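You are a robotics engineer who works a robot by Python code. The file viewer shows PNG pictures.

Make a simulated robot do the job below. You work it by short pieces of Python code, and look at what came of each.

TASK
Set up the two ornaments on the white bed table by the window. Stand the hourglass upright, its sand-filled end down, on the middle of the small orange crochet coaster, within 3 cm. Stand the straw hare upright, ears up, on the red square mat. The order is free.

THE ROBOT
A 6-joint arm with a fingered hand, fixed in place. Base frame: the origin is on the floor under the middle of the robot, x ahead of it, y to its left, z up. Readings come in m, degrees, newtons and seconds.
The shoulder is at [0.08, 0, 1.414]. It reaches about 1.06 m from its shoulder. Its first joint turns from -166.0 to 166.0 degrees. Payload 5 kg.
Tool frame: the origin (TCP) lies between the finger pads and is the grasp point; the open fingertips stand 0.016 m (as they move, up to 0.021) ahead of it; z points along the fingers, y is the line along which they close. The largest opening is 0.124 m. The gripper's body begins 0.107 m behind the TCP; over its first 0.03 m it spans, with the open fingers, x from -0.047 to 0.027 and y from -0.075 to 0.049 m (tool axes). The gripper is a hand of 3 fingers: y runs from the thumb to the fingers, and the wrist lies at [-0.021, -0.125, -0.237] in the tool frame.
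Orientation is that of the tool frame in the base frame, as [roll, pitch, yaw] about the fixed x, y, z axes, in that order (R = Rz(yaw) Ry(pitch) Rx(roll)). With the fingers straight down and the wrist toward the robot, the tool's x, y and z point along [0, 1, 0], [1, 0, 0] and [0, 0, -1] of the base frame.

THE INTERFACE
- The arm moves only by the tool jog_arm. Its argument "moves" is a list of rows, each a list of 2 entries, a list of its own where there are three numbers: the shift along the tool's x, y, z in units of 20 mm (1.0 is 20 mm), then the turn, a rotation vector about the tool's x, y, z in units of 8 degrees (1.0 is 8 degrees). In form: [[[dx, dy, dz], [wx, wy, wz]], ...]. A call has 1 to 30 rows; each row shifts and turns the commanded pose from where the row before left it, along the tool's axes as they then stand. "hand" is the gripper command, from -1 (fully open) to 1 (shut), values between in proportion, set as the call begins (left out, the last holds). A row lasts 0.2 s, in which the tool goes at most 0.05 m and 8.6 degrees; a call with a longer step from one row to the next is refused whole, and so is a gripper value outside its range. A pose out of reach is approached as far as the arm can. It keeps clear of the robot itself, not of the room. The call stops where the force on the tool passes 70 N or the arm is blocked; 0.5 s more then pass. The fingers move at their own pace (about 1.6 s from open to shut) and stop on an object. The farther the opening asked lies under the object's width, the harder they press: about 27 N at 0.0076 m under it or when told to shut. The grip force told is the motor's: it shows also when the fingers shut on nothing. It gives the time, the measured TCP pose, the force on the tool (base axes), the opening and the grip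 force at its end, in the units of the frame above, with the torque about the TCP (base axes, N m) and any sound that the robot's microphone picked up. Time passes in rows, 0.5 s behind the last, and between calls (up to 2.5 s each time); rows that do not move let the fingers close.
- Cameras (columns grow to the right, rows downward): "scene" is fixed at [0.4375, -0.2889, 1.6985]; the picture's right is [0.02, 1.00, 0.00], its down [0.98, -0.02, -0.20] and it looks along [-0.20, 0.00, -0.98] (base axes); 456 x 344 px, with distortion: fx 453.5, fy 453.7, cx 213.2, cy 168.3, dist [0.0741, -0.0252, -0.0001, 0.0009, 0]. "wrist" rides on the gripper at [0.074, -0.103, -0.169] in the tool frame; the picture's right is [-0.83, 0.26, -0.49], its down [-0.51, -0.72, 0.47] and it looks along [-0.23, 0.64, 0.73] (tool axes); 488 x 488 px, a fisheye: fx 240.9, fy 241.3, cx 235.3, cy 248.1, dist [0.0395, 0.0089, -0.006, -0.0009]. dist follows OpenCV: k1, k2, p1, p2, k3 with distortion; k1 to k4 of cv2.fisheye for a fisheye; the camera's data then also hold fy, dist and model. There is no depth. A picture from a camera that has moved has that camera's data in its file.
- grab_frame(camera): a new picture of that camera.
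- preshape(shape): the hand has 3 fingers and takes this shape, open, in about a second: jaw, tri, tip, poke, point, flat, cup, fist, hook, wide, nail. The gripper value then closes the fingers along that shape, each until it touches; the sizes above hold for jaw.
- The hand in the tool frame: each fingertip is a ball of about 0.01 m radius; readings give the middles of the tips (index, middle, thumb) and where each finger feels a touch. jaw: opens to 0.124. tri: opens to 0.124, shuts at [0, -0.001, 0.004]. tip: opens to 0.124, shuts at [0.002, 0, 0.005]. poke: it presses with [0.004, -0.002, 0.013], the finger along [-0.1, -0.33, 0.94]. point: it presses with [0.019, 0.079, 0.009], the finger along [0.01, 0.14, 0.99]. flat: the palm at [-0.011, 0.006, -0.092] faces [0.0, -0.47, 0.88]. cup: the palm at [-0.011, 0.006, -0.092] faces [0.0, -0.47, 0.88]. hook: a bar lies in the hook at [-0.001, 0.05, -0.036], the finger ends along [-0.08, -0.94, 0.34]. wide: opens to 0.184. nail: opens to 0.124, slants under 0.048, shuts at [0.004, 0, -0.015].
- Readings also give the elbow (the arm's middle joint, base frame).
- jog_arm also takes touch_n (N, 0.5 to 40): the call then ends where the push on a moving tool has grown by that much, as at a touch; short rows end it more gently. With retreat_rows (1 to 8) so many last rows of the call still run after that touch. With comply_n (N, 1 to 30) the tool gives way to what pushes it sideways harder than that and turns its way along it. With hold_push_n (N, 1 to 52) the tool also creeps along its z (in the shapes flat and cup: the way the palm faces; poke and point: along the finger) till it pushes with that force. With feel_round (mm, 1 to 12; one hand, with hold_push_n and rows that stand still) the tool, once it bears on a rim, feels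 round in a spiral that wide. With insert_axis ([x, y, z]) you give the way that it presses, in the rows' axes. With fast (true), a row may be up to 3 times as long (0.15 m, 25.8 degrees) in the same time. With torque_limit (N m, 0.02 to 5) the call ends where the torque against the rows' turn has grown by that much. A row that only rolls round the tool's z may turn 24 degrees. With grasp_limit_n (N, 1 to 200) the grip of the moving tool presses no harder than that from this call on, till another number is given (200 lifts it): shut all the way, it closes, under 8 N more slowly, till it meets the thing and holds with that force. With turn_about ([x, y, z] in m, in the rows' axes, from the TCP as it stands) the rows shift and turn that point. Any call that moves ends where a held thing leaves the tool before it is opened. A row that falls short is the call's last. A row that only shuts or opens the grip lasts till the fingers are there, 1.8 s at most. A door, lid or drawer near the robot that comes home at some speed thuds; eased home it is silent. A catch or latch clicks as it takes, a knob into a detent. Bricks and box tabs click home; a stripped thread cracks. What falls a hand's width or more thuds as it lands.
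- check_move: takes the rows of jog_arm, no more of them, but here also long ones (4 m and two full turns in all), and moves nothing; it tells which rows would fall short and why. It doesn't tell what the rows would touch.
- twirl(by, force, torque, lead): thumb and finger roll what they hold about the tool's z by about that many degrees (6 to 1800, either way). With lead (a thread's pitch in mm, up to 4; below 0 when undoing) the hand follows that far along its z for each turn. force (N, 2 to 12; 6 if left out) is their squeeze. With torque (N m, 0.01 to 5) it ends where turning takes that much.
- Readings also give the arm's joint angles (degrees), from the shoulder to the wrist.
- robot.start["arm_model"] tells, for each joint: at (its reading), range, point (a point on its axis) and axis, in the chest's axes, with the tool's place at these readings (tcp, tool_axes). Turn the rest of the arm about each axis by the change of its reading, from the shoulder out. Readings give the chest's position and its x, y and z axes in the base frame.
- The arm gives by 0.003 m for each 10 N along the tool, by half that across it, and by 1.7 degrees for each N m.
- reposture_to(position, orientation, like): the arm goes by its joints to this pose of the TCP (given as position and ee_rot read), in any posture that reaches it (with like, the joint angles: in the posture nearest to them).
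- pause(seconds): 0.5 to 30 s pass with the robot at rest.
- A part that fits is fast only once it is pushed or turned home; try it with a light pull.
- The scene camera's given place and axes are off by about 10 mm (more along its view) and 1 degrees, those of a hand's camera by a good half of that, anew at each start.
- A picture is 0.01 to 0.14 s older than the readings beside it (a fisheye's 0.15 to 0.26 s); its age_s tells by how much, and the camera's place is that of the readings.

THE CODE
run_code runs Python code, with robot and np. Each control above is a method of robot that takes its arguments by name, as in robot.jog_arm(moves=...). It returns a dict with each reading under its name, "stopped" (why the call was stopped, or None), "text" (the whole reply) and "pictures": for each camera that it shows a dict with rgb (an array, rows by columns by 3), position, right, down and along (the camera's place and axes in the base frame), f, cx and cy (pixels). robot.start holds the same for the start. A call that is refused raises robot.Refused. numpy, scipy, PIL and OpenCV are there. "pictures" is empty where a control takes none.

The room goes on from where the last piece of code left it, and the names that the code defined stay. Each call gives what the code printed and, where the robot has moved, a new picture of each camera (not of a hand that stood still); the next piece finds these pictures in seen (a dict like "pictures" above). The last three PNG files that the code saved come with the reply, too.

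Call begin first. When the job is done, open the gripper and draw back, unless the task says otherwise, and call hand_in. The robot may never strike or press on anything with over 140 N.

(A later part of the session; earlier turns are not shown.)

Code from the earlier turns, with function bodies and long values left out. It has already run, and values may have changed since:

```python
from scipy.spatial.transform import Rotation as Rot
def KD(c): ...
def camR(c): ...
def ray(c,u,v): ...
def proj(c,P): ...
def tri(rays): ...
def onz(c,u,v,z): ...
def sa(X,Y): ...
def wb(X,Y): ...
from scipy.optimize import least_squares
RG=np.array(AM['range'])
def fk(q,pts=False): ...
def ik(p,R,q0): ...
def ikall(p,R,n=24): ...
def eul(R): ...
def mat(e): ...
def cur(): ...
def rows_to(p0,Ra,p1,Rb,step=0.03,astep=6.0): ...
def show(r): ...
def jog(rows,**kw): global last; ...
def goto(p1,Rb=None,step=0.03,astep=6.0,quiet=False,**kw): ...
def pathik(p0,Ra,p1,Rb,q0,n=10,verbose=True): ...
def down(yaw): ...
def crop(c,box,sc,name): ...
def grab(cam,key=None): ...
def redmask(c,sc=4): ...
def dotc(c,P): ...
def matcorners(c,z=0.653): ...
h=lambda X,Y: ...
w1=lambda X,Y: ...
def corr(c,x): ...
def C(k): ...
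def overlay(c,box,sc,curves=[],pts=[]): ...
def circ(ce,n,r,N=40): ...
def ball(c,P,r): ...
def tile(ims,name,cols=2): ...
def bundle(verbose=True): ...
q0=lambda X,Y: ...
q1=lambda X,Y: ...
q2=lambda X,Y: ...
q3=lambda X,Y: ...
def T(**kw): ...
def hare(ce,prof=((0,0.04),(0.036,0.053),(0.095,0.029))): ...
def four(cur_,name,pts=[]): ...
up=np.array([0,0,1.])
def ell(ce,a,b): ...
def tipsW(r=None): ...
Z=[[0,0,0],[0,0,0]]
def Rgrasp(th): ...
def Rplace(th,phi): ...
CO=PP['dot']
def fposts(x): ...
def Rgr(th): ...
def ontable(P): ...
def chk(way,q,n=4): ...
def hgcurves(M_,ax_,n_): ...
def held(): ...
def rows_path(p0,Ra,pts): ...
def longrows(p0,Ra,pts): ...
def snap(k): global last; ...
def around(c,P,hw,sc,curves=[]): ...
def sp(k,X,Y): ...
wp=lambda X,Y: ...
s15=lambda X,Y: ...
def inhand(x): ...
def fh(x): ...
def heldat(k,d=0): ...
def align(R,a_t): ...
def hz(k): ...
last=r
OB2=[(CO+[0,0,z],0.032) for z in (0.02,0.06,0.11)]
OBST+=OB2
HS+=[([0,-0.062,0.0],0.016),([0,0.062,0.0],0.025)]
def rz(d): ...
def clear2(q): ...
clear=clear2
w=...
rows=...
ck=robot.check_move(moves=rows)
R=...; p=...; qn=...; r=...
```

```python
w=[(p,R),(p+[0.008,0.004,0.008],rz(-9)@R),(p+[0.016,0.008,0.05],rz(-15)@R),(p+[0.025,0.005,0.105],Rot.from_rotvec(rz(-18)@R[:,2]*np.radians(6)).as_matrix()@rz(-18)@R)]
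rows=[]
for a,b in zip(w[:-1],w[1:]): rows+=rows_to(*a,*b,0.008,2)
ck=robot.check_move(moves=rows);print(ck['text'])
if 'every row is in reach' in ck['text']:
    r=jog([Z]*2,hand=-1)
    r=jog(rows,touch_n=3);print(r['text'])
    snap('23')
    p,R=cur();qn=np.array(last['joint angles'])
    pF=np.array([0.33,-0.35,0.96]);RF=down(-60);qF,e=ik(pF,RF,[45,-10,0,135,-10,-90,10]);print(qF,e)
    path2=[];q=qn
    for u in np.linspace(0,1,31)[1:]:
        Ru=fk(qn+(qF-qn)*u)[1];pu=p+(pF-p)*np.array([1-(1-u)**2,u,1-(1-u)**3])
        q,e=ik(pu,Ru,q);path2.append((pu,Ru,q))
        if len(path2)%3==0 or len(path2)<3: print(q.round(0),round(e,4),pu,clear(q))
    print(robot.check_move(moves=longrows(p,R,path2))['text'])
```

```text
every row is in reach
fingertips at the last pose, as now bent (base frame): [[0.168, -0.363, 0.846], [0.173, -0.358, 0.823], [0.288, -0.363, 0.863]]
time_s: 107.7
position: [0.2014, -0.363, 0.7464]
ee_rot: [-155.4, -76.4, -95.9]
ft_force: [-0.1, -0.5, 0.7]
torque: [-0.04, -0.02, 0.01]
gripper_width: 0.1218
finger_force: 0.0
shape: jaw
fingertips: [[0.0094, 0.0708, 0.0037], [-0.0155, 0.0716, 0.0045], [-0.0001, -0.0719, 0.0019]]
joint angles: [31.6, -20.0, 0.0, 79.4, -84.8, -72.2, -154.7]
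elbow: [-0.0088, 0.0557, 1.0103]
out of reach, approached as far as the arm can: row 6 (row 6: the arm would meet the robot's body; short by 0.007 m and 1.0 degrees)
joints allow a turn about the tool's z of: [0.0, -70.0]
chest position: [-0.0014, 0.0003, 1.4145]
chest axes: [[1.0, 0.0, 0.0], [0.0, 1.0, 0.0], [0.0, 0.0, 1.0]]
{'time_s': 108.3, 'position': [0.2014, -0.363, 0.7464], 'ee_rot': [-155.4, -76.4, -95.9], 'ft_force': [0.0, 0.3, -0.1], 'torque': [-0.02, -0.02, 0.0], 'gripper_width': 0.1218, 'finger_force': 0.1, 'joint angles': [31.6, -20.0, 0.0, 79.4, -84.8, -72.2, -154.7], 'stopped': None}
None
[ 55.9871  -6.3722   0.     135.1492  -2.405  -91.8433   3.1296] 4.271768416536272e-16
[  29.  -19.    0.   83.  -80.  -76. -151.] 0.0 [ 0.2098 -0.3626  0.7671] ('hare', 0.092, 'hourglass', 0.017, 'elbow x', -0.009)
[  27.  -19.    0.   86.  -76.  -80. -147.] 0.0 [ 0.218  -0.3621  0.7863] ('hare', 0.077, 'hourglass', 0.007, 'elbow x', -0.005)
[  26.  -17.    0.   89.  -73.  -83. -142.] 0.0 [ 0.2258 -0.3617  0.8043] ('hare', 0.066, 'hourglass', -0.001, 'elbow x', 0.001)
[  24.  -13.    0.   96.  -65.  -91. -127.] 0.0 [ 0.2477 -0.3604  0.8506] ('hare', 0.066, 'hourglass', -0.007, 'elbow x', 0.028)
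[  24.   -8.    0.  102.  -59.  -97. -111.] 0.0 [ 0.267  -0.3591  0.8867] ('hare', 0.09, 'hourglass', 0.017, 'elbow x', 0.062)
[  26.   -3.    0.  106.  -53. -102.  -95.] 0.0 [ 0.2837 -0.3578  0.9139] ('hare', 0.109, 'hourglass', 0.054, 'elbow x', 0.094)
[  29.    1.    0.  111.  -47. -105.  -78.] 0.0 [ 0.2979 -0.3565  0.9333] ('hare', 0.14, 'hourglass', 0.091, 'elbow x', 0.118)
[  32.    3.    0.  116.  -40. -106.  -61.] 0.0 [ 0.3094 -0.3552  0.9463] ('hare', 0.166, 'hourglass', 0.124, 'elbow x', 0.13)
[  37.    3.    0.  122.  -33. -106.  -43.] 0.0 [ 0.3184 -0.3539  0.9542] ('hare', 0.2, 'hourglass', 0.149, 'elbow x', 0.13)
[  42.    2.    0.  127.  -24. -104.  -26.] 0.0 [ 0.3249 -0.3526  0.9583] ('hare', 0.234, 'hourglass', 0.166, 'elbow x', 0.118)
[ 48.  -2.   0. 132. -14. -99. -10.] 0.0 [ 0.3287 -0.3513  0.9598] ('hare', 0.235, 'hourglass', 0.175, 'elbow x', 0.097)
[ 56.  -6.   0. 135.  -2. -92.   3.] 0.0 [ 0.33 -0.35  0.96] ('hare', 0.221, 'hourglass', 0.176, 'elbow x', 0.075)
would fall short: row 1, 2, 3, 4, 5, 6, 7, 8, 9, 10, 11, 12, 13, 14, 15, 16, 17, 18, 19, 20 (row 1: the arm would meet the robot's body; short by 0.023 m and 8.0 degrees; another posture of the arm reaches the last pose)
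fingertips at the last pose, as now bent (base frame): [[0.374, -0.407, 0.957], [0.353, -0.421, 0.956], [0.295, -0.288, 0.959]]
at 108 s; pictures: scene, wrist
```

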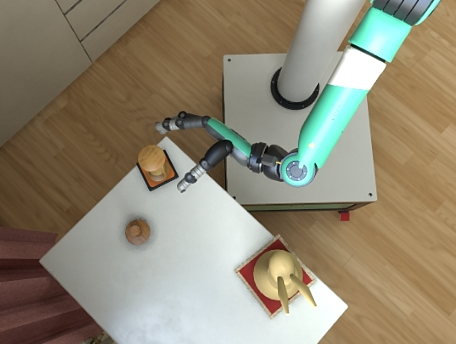

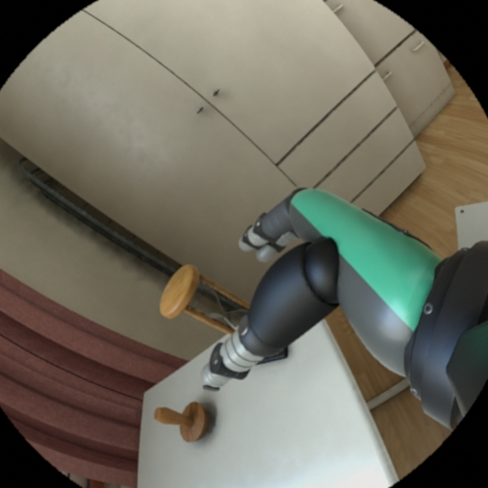

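```python
p,R=cur();qn=np.array(last['joint angles']);pf,Rf=fk(qn)
for j,d in [(1,-6),(1,6),(0,8),(0,-8),(3,8),(4,8),(4,-8),(5,-6),(5,6),(6,8),(6,-8)]:
    q=qn.copy();q[j]+=d;pp,RR=fk(q)
    tx=robot.check_move(moves=rows_to(pf,Rf,pp,RR,1,180))['text'].split('\n')[0]
    print(j+1,d,tx[:130])
```

```text
2 -6 would fall short: row 1 (row 1: the arm would meet the robot's body; short by 0.076 m and 6.0 degrees; no clear posture reaches th
2 6 every row is in reach
1 8 every row is in reach
1 -8 would fall short: row 1 (row 1: the arm would meet the robot's body; short by 0.053 m and 8.0 degrees; no clear posture reaches th
4 8 would fall short: row 1 (row 1: the arm would meet the robot's body; short by 0.066 m and 8.0 degrees; another posture of the arm 
5 8 would fall short: row 1 (row 1: the arm would meet the robot's body; short by 0.033 m and 8.0 degrees; another posture of the arm 
5 -8 would fall short: row 1 (row 1: the arm would meet the robot's body; short by 0.033 m and 8.0 degrees; another posture of the arm 
6 -6 would fall short: row 1 (row 1: the arm would meet the robot's body; short by 0.027 m and 6.0 degrees; another posture of the arm 
6 6 would fall short: row 1 (row 1: the arm would meet the robot's body; short by 0.027 m and 6.0 degrees; another posture of the arm 
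7 8 every row is in reach
7 -8 every row is in reach
at 108 s; pictures: scene, wrist
```

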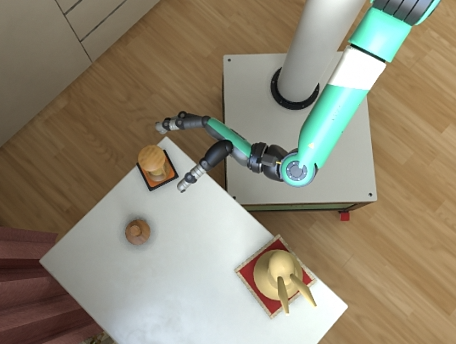

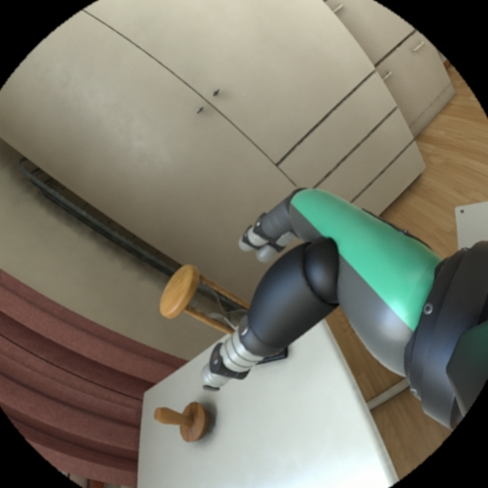

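```python
HS[-2:]=[([0,-0.072,0.0],0.014),([0.009,0.071,0.0],0.014),([-0.016,0.072,0.0],0.014)]
def solve(q1,q2,pt,q0,roll=0):
    def f(x):
        q=np.array([q1,q2,0,*x]);pp,RR=fk(q);return np.r_[pp-pt,0.1*(RR[2,1]-R[2,1]-roll)]
    r_=least_squares(f,q0[3:],bounds=(RG[3:,0],RG[3:,1]));return np.array([q1,q2,0,*r_.x]),np.linalg.norm(r_.fun)
q=qn.copy();path3=[]
for u in np.linspace(0,1,13)[1:]:
    q1=31.6+2.0*u**0.7;q2=-20+4.0*u**0.7
    q,e=solve(q1,q2,p+np.array([0.008*u,-0.018*u**0.7,0.125*u]),q,-0.15*u)
    pp,RR=fk(q);path3.append((pp+p-pf,RR,q));print(q.round(0),round(e,4),pp,clear(q))
ck=robot.check_move(moves=rows_path(p,R,path3));print(ck['text'])
```

```text
[  32.  -19.    0.   77.  -89.  -73. -149.] 0.0 [ 0.2021 -0.3662  0.7568] ('hare', 0.114, 'hourglass', 0.033, 'elbow x', -0.006)
[  32.  -19.    0.   76.  -92.  -73. -145.] 0.0 [ 0.2027 -0.3681  0.7672] ('hare', 0.113, 'hourglass', 0.031, 'elbow x', -0.003)
[  32.  -18.    0.   76.  -94.  -74. -141.] 0.0 [ 0.2034 -0.3698  0.7776] ('hare', 0.112, 'hourglass', 0.031, 'elbow x', -0.001)
[  33.  -18.    0.   75.  -96.  -75. -139.] 0.0 [ 0.2041 -0.3713  0.7881] ('hare', 0.109, 'hourglass', 0.033, 'elbow x', 0.001)
[  33.  -18.    0.   75.  -97.  -76. -136.] 0.0 [ 0.2047 -0.3728  0.7985] ('hare', 0.106, 'hourglass', 0.031, 'elbow x', 0.003)
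[  33.  -18.    0.   76.  -98.  -77. -135.] 0.0 [ 0.2054 -0.3741  0.8089] ('hare', 0.103, 'hourglass', 0.03, 'elbow x', 0.005)
[  33.  -17.    0.   76.  -99.  -78. -133.] 0.0 [ 0.2061 -0.3753  0.8193] ('hare', 0.099, 'hourglass', 0.03, 'elbow x', 0.007)
[  33.  -17.    0.   76. -100.  -79. -131.] 0.0 [ 0.2067 -0.3766  0.8297] ('hare', 0.095, 'hourglass', 0.031, 'elbow x', 0.009)
[  33.  -17.    0.   77. -101.  -80. -130.] 0.0 [ 0.2074 -0.3777  0.8401] ('hare', 0.091, 'hourglass', 0.033, 'elbow x', 0.01)
[  33.  -16.    0.   77. -101.  -81. -129.] 0.0 [ 0.2081 -0.3788  0.8506] ('hare', 0.086, 'hourglass', 0.037, 'elbow x', 0.012)
[  33.  -16.    0.   78. -102.  -81. -128.] 0.0 [ 0.2087 -0.3799  0.861 ] ('hare', 0.082, 'hourglass', 0.04, 'elbow x', 0.013)
[  34.  -16.    0.   79. -102.  -82. -127.] 0.0 [ 0.2094 -0.381   0.8714] ('hare', 0.078, 'hourglass', 0.042, 'elbow x', 0.015)
every row is in reach
fingertips at the last pose, as now bent (base frame): [[0.145, -0.406, 0.863], [0.153, -0.414, 0.84], [0.278, -0.359, 0.89]]
at 108 s; pictures: scene, wrist
```

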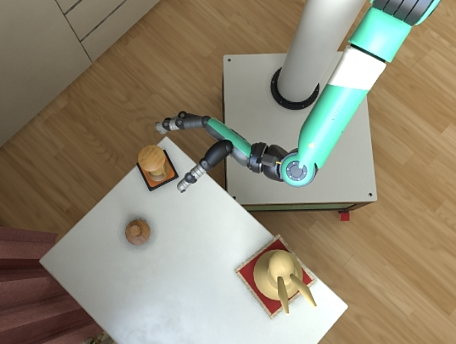

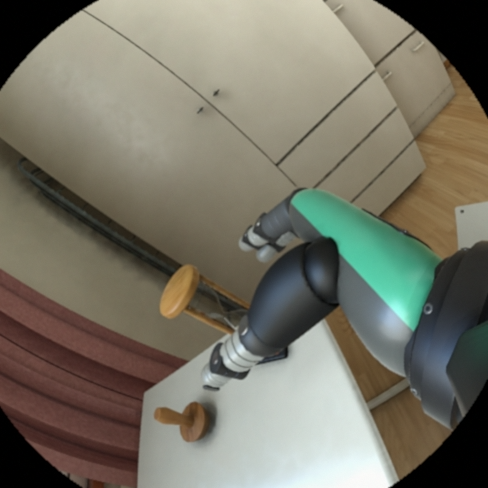

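```python
def tclear(q):
    pp,RR,P=fk(q,True);S=[(pp+RR@np.array(c),r_) for c,r_ in HS]+[(P[5],0.06),(P[6],0.055)]
    return min(ontable(c)-r_ for c,r_ in S)
tc_=min(tclear(x[2]) for x in path3);print(tc_)
if tc_>0.02:
    r=jog(rows_path(p,R,path3));print(r['text'])
    snap('24')
    p,R=cur();qn=np.array(last['joint angles'])
    pF=np.array([0.33,-0.35,0.98]);RF=down(-55);qF,e=ik(pF,RF,[45,-10,0,135,-10,-90,10]);print(qF,e)
    path2=[];q=qn
    for u in np.linspace(0,1,31)[1:]:
        Ru=fk(qn+(qF-qn)*u)[1];pu=p+(pF-p)*np.array([1-(1-u)**2,u,1-(1-u)**3])
        q,e=ik(pu,Ru,q);path2.append((pu,Ru,q))
        if len(path2)%3==0 or len(path2)<3: print(q.round(0),round(e,4),pu,clear(q))
    print(robot.check_move(moves=longrows(p,R,path2))['text'])
```

```text
0.0567710552663508
time_s: 111.2
position: [0.2125, -0.3811, 0.8703]
ee_rot: [-35.3, -64.8, 142.8]
ft_force: [-0.3, 0.8, -0.2]
torque: [-0.01, 0.0, -0.02]
gripper_width: 0.1218
finger_force: 0.2
shape: jaw
fingertips: [[0.0082, 0.0713, 0.0045], [-0.0155, 0.0716, 0.0045], [-0.0001, -0.0719, 0.0019]]
joint angles: [33.5, -15.8, 0.0, 78.6, -102.4, -82.5, -127.0]
elbow: [0.0189, 0.039, 1.0045]
joints allow a turn about the tool's z of: [130.0, -90.0]
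chest position: [-0.0014, 0.0003, 1.4145]
chest axes: [[1.0, 0.0, 0.0], [0.0, 1.0, 0.0], [0.0, 0.0, 1.0]]
{'time_s': 111.8, 'position': [0.2125, -0.3811, 0.8701], 'ee_rot': [-35.2, -64.7, 142.7], 'ft_force': [0.5, 1.0, -1.0], 'torque': [0.01, -0.02, -0.01], 'gripper_width': 0.1218, 'finger_force': 0.0, 'joint angles': [33.5, -15.7, 0.0, 78.6, -102.4, -82.5, -126.9], 'stopped': None}
None
[ 58.0311  -4.2426   0.     136.7699   1.8421 -95.5635  -2.243 ] 6.970989152676616e-15
[  30.  -14.    0.   80.  -97.  -86. -124.] 0.0 [ 0.2202 -0.3801  0.8807] ('hare', 0.05, 'hourglass', 0.034, 'elbow x', 0.027)
[  29.  -12.    0.   82.  -93.  -89. -121.] 0.0 [ 0.2276 -0.379   0.8906] ('hare', 0.032, 'hourglass', 0.032, 'elbow x', 0.037)
[  27.  -10.    0.   83.  -89.  -92. -118.] 0.0 [ 0.2348 -0.378   0.8999] ('hare', 0.022, 'hourglass', 0.031, 'elbow x', 0.048)
[  25.   -4.    0.   88.  -79.  -99. -107.] 0.0 [ 0.2548 -0.3749  0.9237] ('hare', 0.043, 'hourglass', 0.037, 'elbow x', 0.085)
[  25.    1.    0.   93.  -71. -104.  -94.] 0.0 [ 0.2724 -0.3718  0.9423] ('hare', 0.064, 'hourglass', 0.06, 'elbow x', 0.119)
[  27.    5.    0.   99.  -63. -108.  -81.] 0.0 [ 0.2877 -0.3687  0.9563] ('hare', 0.123, 'hourglass', 0.085, 'elbow x', 0.146)
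[  29.    8.    0.  105.  -55. -111.  -67.] 0.0 [ 0.3006 -0.3655  0.9663] ('hare', 0.161, 'hourglass', 0.116, 'elbow x', 0.161)
[  33.    9.    0.  113.  -46. -112.  -53.] 0.0 [ 0.3112 -0.3624  0.973 ] ('hare', 0.191, 'hourglass', 0.146, 'elbow x', 0.164)
[  37.    8.    0.  120.  -36. -112.  -38.] 0.0 [ 0.3194 -0.3593  0.977 ] ('hare', 0.224, 'hourglass', 0.172, 'elbow x', 0.156)
[  42.    5.    0.  127.  -25. -109.  -24.] 0.0 [ 0.3253 -0.3562  0.9791] ('hare', 0.252, 'hourglass', 0.192, 'elbow x', 0.136)
[  49.    1.    0.  133.  -12. -104.  -12.] 0.0 [ 0.3288 -0.3531  0.9799] ('hare', 0.252, 'hourglass', 0.199, 'elbow x', 0.11)
[ 58.  -4.   0. 137.   2. -96.  -2.] 0.0 [ 0.33 -0.35  0.98] ('hare', 0.239, 'hourglass', 0.196, 'elbow x', 0.083)
every row is in reach
fingertips at the last pose, as now bent (base frame): [[0.376, -0.404, 0.977], [0.357, -0.419, 0.976], [0.287, -0.292, 0.979]]
at 112 s; pictures: scene, wrist
```

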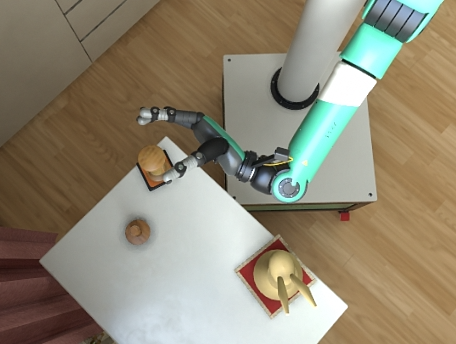

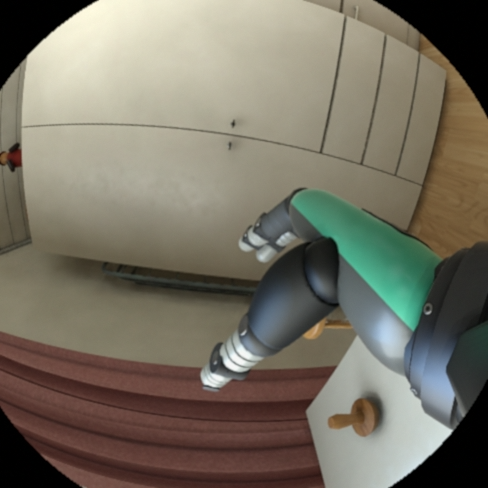

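```python
p,R=cur();qn=np.array(last['joint angles']);pf,Rf=fk(qn)
qa=np.array([40,-14,0,108,-85,-78,-127.]);qb=np.array([48,-5,0,130,-35,-85,-70.])
pF=np.array([0.33,-0.33,0.97]);RF=down(-50);qF,e=ik(pF,RF,qF);print(qF,e)
path4=[]
for a,b,n in ((qn,qa,9),(qa,qb,10),(qb,qF,10)):
    for u in np.linspace(0,1,n+1)[1:]:
        q=a+(b-a)*u;pp,RR=fk(q);path4.append((pp+p-pf,RR,q))
        if len(path4)%2: print(q.round(0),pp,clear(q))
print(robot.check_move(moves=longrows(p,R,path4))['text'])
```

```text
[ 58.0454  -7.163    0.     137.7725   4.8524 -93.8681  -6.1125] 1.701976351559944e-15
[  34.  -16.    0.   82. -100.  -82. -127.] [ 0.2101 -0.3894  0.8882] ('hare', 0.069, 'hourglass', 0.043, 'elbow x', 0.018)
[  36.  -15.    0.   88.  -97.  -81. -127.] [ 0.2081 -0.4043  0.9192] ('hare', 0.069, 'hourglass', 0.053, 'elbow x', 0.022)
[  37.  -15.    0.   95.  -93.  -80. -127.] [ 0.2048 -0.4173  0.951 ] ('hare', 0.086, 'hourglass', 0.067, 'elbow x', 0.025)
[  39.  -14.    0.  101.  -89.  -79. -127.] [ 0.2002 -0.4282  0.9839] ('hare', 0.115, 'hourglass', 0.087, 'elbow x', 0.028)
[  40.  -14.    0.  108.  -85.  -78. -127.] [ 0.1945 -0.4369  1.0178] ('hare', 0.152, 'hourglass', 0.114, 'elbow x', 0.031)
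[  42.  -12.    0.  112.  -75.  -79. -116.] [ 0.1809 -0.4437  1.015 ] ('hare', 0.186, 'hourglass', 0.107, 'elbow x', 0.042)
[  43.  -10.    0.  117.  -65.  -81. -104.] [ 0.1777 -0.4473  1.0088] ('hare', 0.218, 'hourglass', 0.102, 'elbow x', 0.052)
[ 45.  -9.   0. 121. -55. -82. -93.] [ 0.1859 -0.4481  1.003 ] ('hare', 0.25, 'hourglass', 0.111, 'elbow x', 0.062)
[ 46.  -7.   0. 126. -45. -84. -81.] [ 0.2052 -0.4464  1.0011] ('hare', 0.269, 'hourglass', 0.132, 'elbow x', 0.072)
[ 48.  -5.   0. 130. -35. -85. -70.] [ 0.2337 -0.4417  1.0065] ('hare', 0.285, 'hourglass', 0.159, 'elbow x', 0.081)
[ 50.  -5.   0. 132. -27. -87. -57.] [ 0.2469 -0.4235  0.9845] ('hare', 0.283, 'hourglass', 0.154, 'elbow x', 0.079)
[ 52.  -6.   0. 133. -19. -89. -44.] [ 0.2646 -0.4024  0.9693] ('hare', 0.279, 'hourglass', 0.158, 'elbow x', 0.077)
[ 54.  -6.   0. 135. -11. -90. -32.] [ 0.2855 -0.3793  0.9617] ('hare', 0.275, 'hourglass', 0.158, 'elbow x', 0.075)
[ 56.  -7.   0. 136.  -3. -92. -19.] [ 0.3079 -0.3549  0.962 ] ('hare', 0.256, 'hourglass', 0.168, 'elbow x', 0.073)
[ 58.  -7.   0. 138.   5. -94.  -6.] [ 0.33 -0.33  0.97] ('hare', 0.227, 'hourglass', 0.194, 'elbow x', 0.072)
every row is in reach
fingertips at the last pose, as now bent (base frame): [[0.383, -0.38, 0.964], [0.365, -0.396, 0.963], [0.285, -0.276, 0.966]]
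at 112 s; pictures: scene, wrist
```

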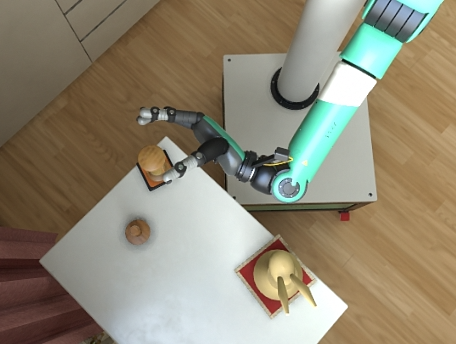

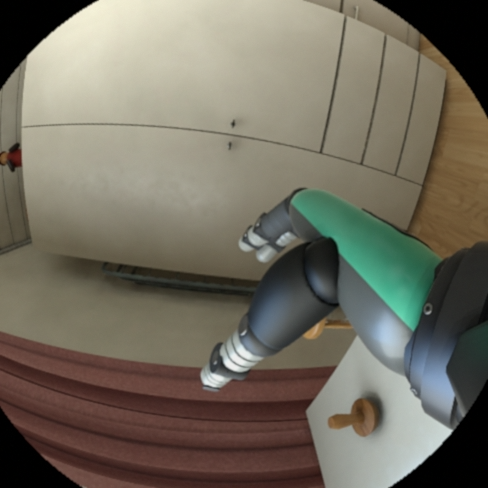

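```python
r=jog(rows_path(p,R,path4));show(r)
snap('25')
pE_=np.array([0.06,-0.61,0.93]);RE_=down(0)
chk([cur(),(pE_,RE_)],last['joint angles'],5)
ck=robot.check_move(moves=rows_to(*cur(),pE_,RE_));print(ck['text'])
if 'every row is in reach' in ck['text']:
    r=goto(pE_,RE_,step=0.025)
snap('26')
up_c=hgcurves(CO+[0,0,0.0615],up,np.array([1.,0,0]))[:4]
tile([overlay(C('S0'),(110,120,340,344),3.5),overlay(C('S26'),(110,120,340,344),3.5),overlay(C('W26'),(50,70,250,270),4),around(C('W25'),CO+[0,0,0.06],50,8)[0]],'a.png')
tile([around(C('S26'),CO+[0,0,0.04],35,11,up_c)[0],around(C('W26'),CO+[0,0,0.06],45,8.5,up_c)[0]],'b.png')
```

```text
{'time_s': 122.4, 'position': [0.3316, -0.3307, 0.9692], 'ee_rot': [-179.7, -0.1, 40.0], 'ft_force': [-0.1, -0.7, -0.2], 'torque': [0.05, 0.0, 0.02], 'gripper_width': 0.118, 'finger_force': 0.1, 'joint angles': [58.2, -6.9, 0.0, 137.6, 4.9, -94.3, -6.1], 'stopped': None}
{'time_s': 123.0, 'position': [0.3312, -0.3302, 0.9691], 'ee_rot': [-179.6, -0.1, 40.0], 'ft_force': [-0.3, 0.3, -0.5], 'torque': [0.01, 0.04, 0.02], 'gripper_width': 0.118, 'finger_force': 0.1, 'joint angles': [58.2, -6.9, 0.0, 137.6, 4.9, -94.3, -6.1], 'stopped': None}
None
[ 74.  -2.   0. 131.  20. -97. -26.] 0.0 ('hare', 0.294, 'hourglass', 0.149, 'elbow x', 0.085)
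[  86.    6.    0.  121.   31. -102.  -43.] 0.0 ('hare', 0.346, 'hourglass', 0.14, 'elbow x', 0.084)
[  94.   15.    0.  107.   37. -106.  -58.] 0.0 ('hare', 0.397, 'hourglass', 0.158, 'elbow x', 0.068)
[  99.   25.    0.   90.   40. -109.  -74.] 0.0 ('hare', 0.454, 'hourglass', 0.181, 'elbow x', 0.044)
[ 103.   37.    0.   68.   39. -110.  -91.] 0.0 ('hare', 0.52, 'hourglass', 0.22, 'elbow x', 0.016)
-
every row is in reach
fingertips at the last pose, as now bent (base frame): [[0.13, -0.602, 0.925], [0.132, -0.626, 0.924], [-0.012, -0.61, 0.927]]
{'time_s': 126.6, 'position': [0.0592, -0.6101, 0.93], 'ee_rot': [179.6, -0.1, 90.2], 'ft_force': [0.1, 0.9, 0.8], 'torque': [-0.02, 0.01, 0.01], 'gripper_width': 0.118, 'finger_force': 0.1, 'joint angles': [103.1, 37.2, 0.0, 68.1, 39.1, -110.1, -90.8], 'stopped': None}
{'time_s': 127.2, 'position': [0.0594, -0.61, 0.9297], 'ee_rot': [179.7, 0.0, 89.9], 'ft_force': [0.2, 0.0, -0.4], 'torque': [-0.02, 0.0, 0.02], 'gripper_width': 0.118, 'finger_force': 0.1, 'joint angles': [103.1, 37.1, 0.0, 68.5, 39.0, -110.0, -90.7], 'stopped': None}
None
at 127 s; pictures: scene, wrist, a.png, b.png
```

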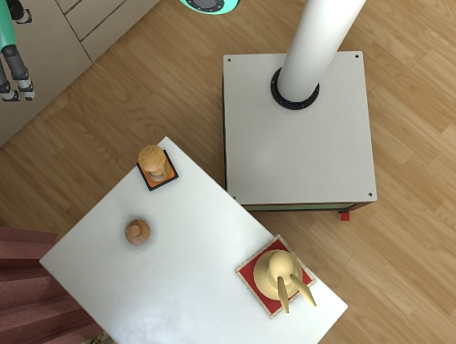

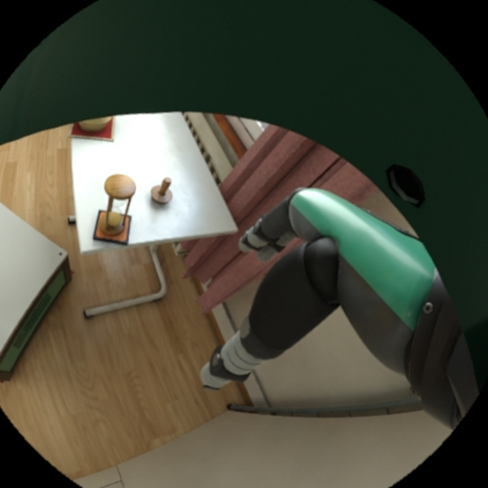

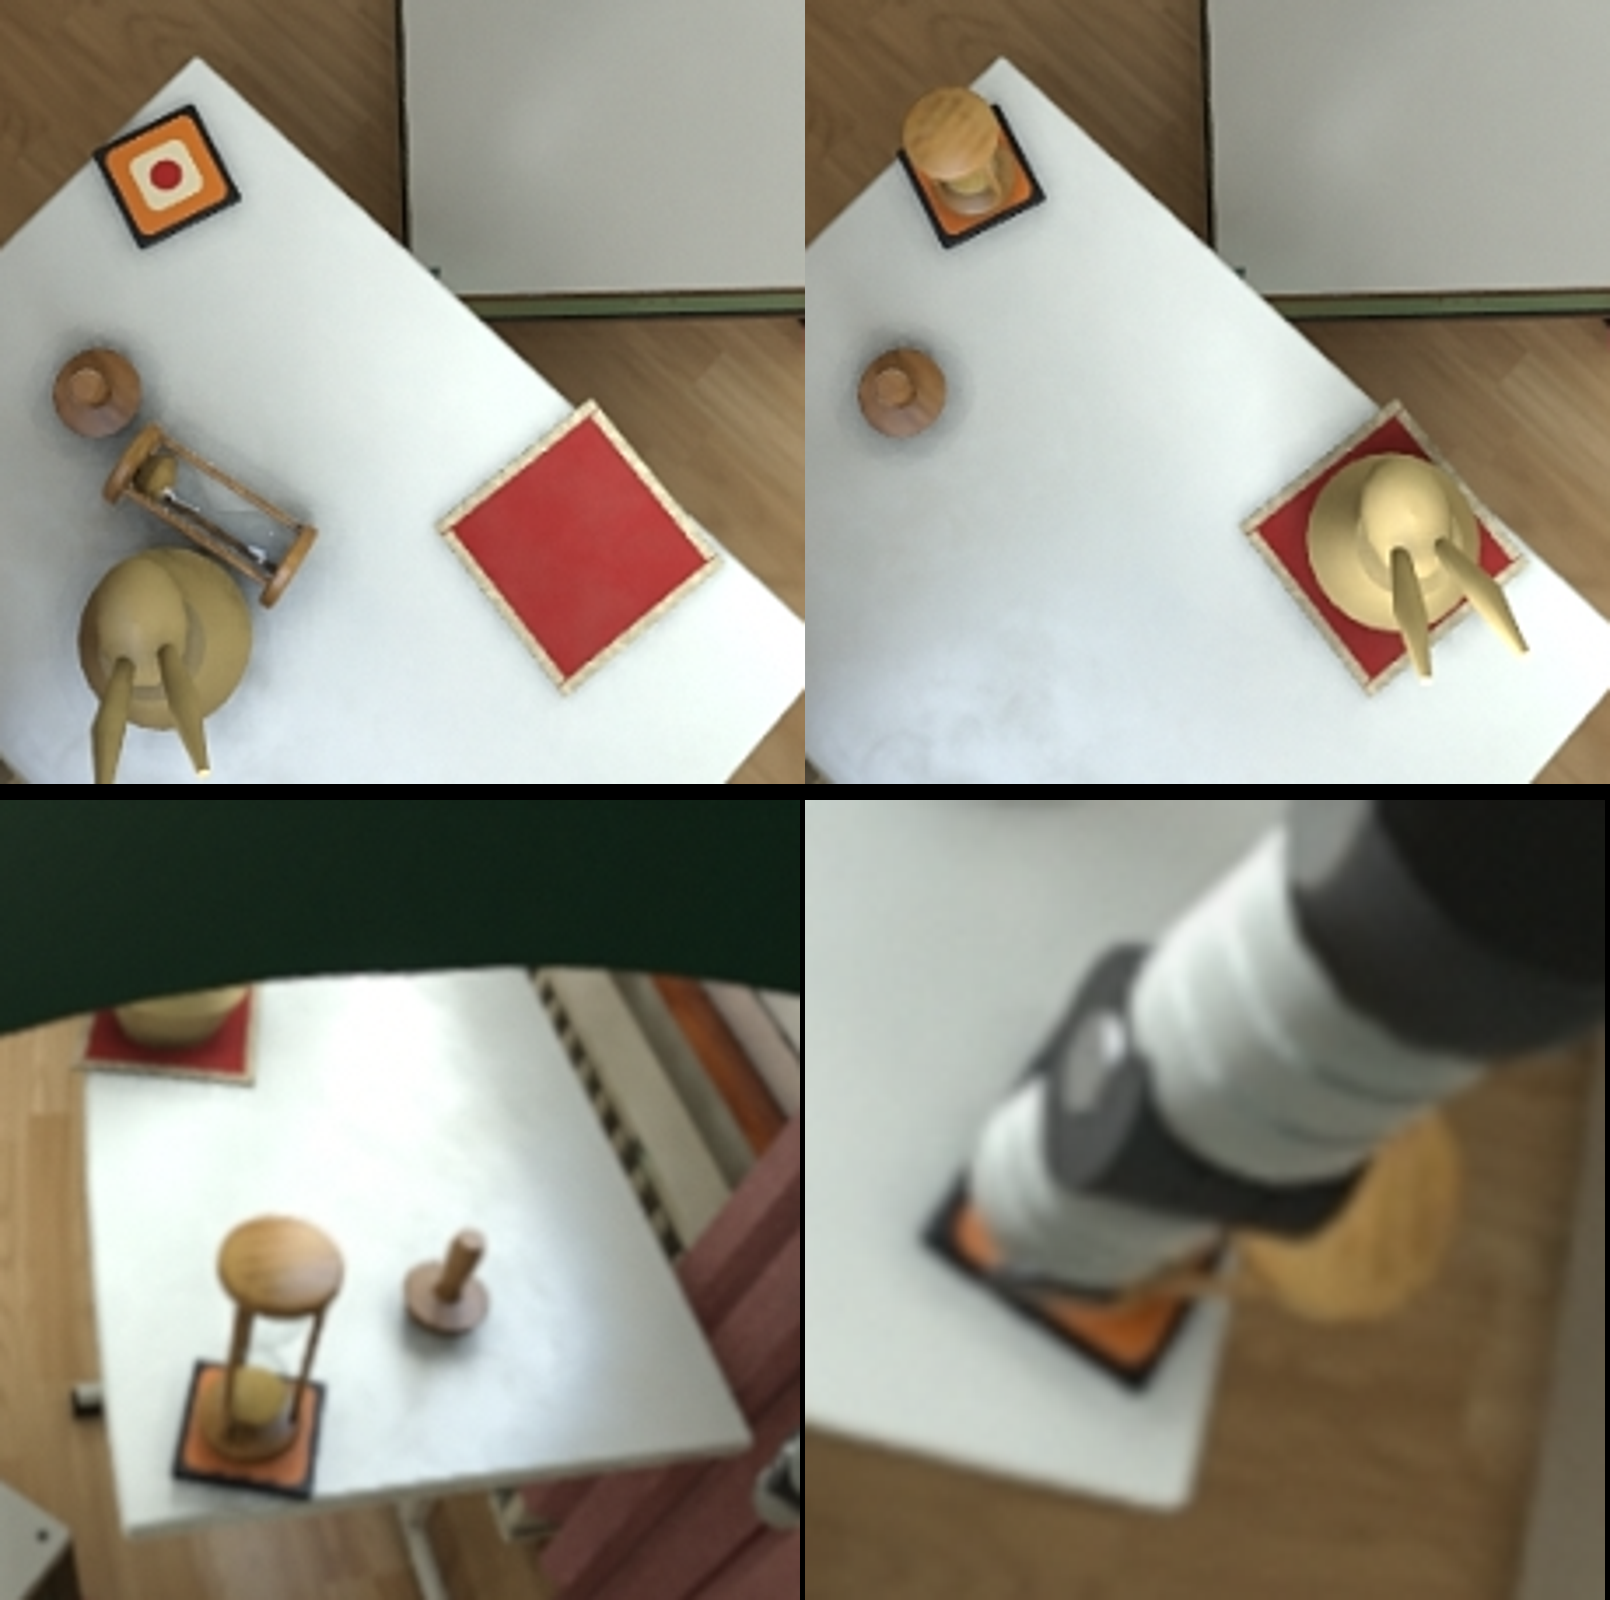

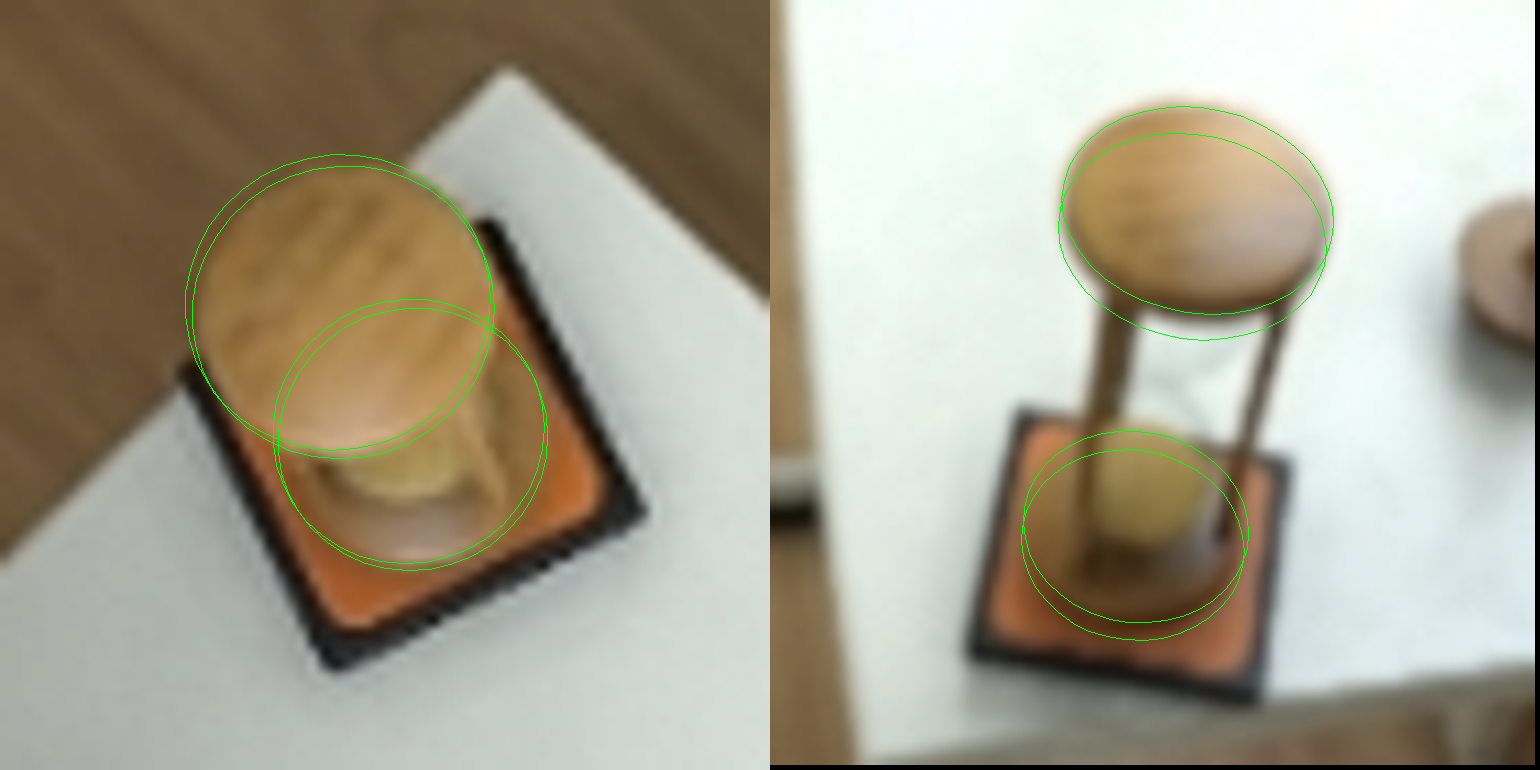

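```python
r=goto((0.06,-0.60,0.87),down(-5),step=0.015,hand=-1)
r=robot.pause(seconds=3);last=r;print(r['text'])
c=grab('wrist','W27');crop(c,(50,40,270,270),4,'a.png')
```

```text
{'time_s': 128.5, 'position': [0.0598, -0.6003, 0.8707], 'ee_rot': [-179.9, 0.2, 85.1], 'ft_force': [-1.2, 0.0, -0.8], 'torque': [-0.01, 0.02, -0.03], 'gripper_width': 0.118, 'finger_force': 0.1, 'joint angles': [103.4, 32.6, 0.0, 67.0, 37.5, -102.6, -91.1], 'stopped': None}
time_s: 131.5
position: [0.0599, -0.6002, 0.8708]
ee_rot: [-179.9, 0.3, 85.1]
ft_force: [0.4, 0.3, -0.2]
mean force: [0.1, -0.23, 0.05]
torque: [-0.02, -0.03, 0.0]
gripper_width: 0.118
finger_force: 0.0
shape: jaw
fingertips: [[0.0075, 0.0695, 0.0039], [-0.0155, 0.0716, 0.0045], [-0.0001, -0.0719, 0.0019]]
joint angles: [103.4, 32.6, 0.0, 67.0, 37.5, -102.6, -91.1]
elbow: [0.02, -0.2476, 1.0849]
chest position: [-0.0015, 0.0002, 1.4145]
chest axes: [[1.0, 0.0, 0.0], [0.0, 1.0, 0.0001], [0.0, -0.0001, 1.0]]
at 132 s; pictures: scene, wrist, a.png
```

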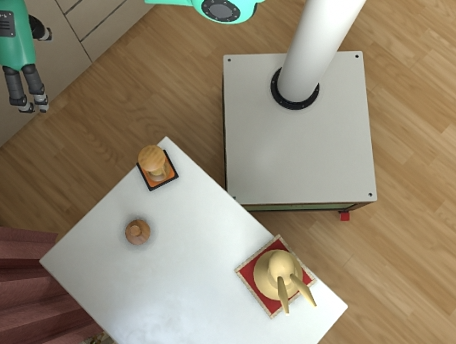

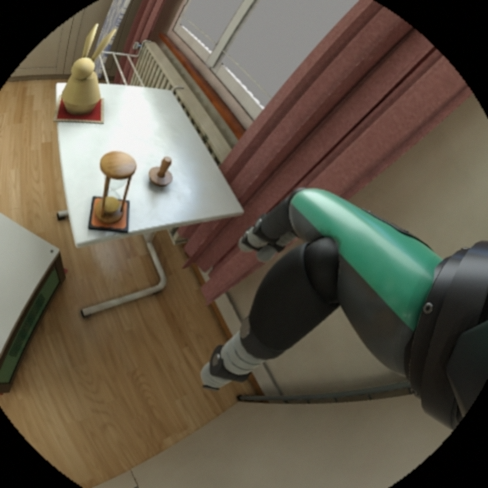

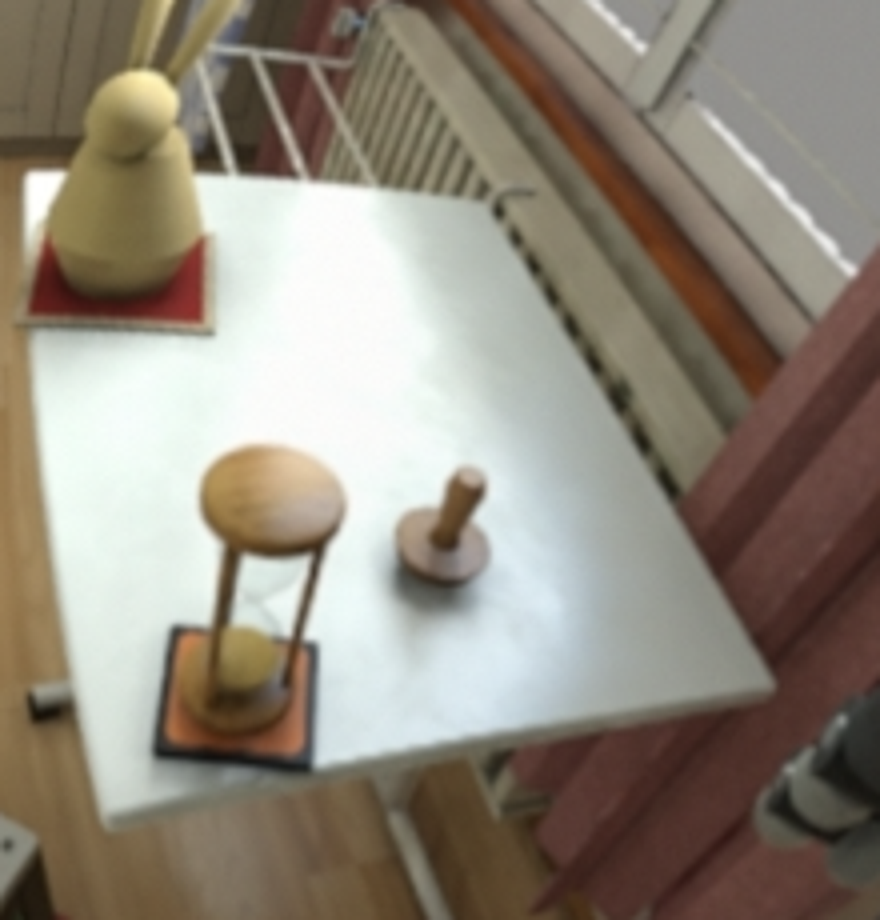

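Request:
hand_in()

```text
Handed in.
```

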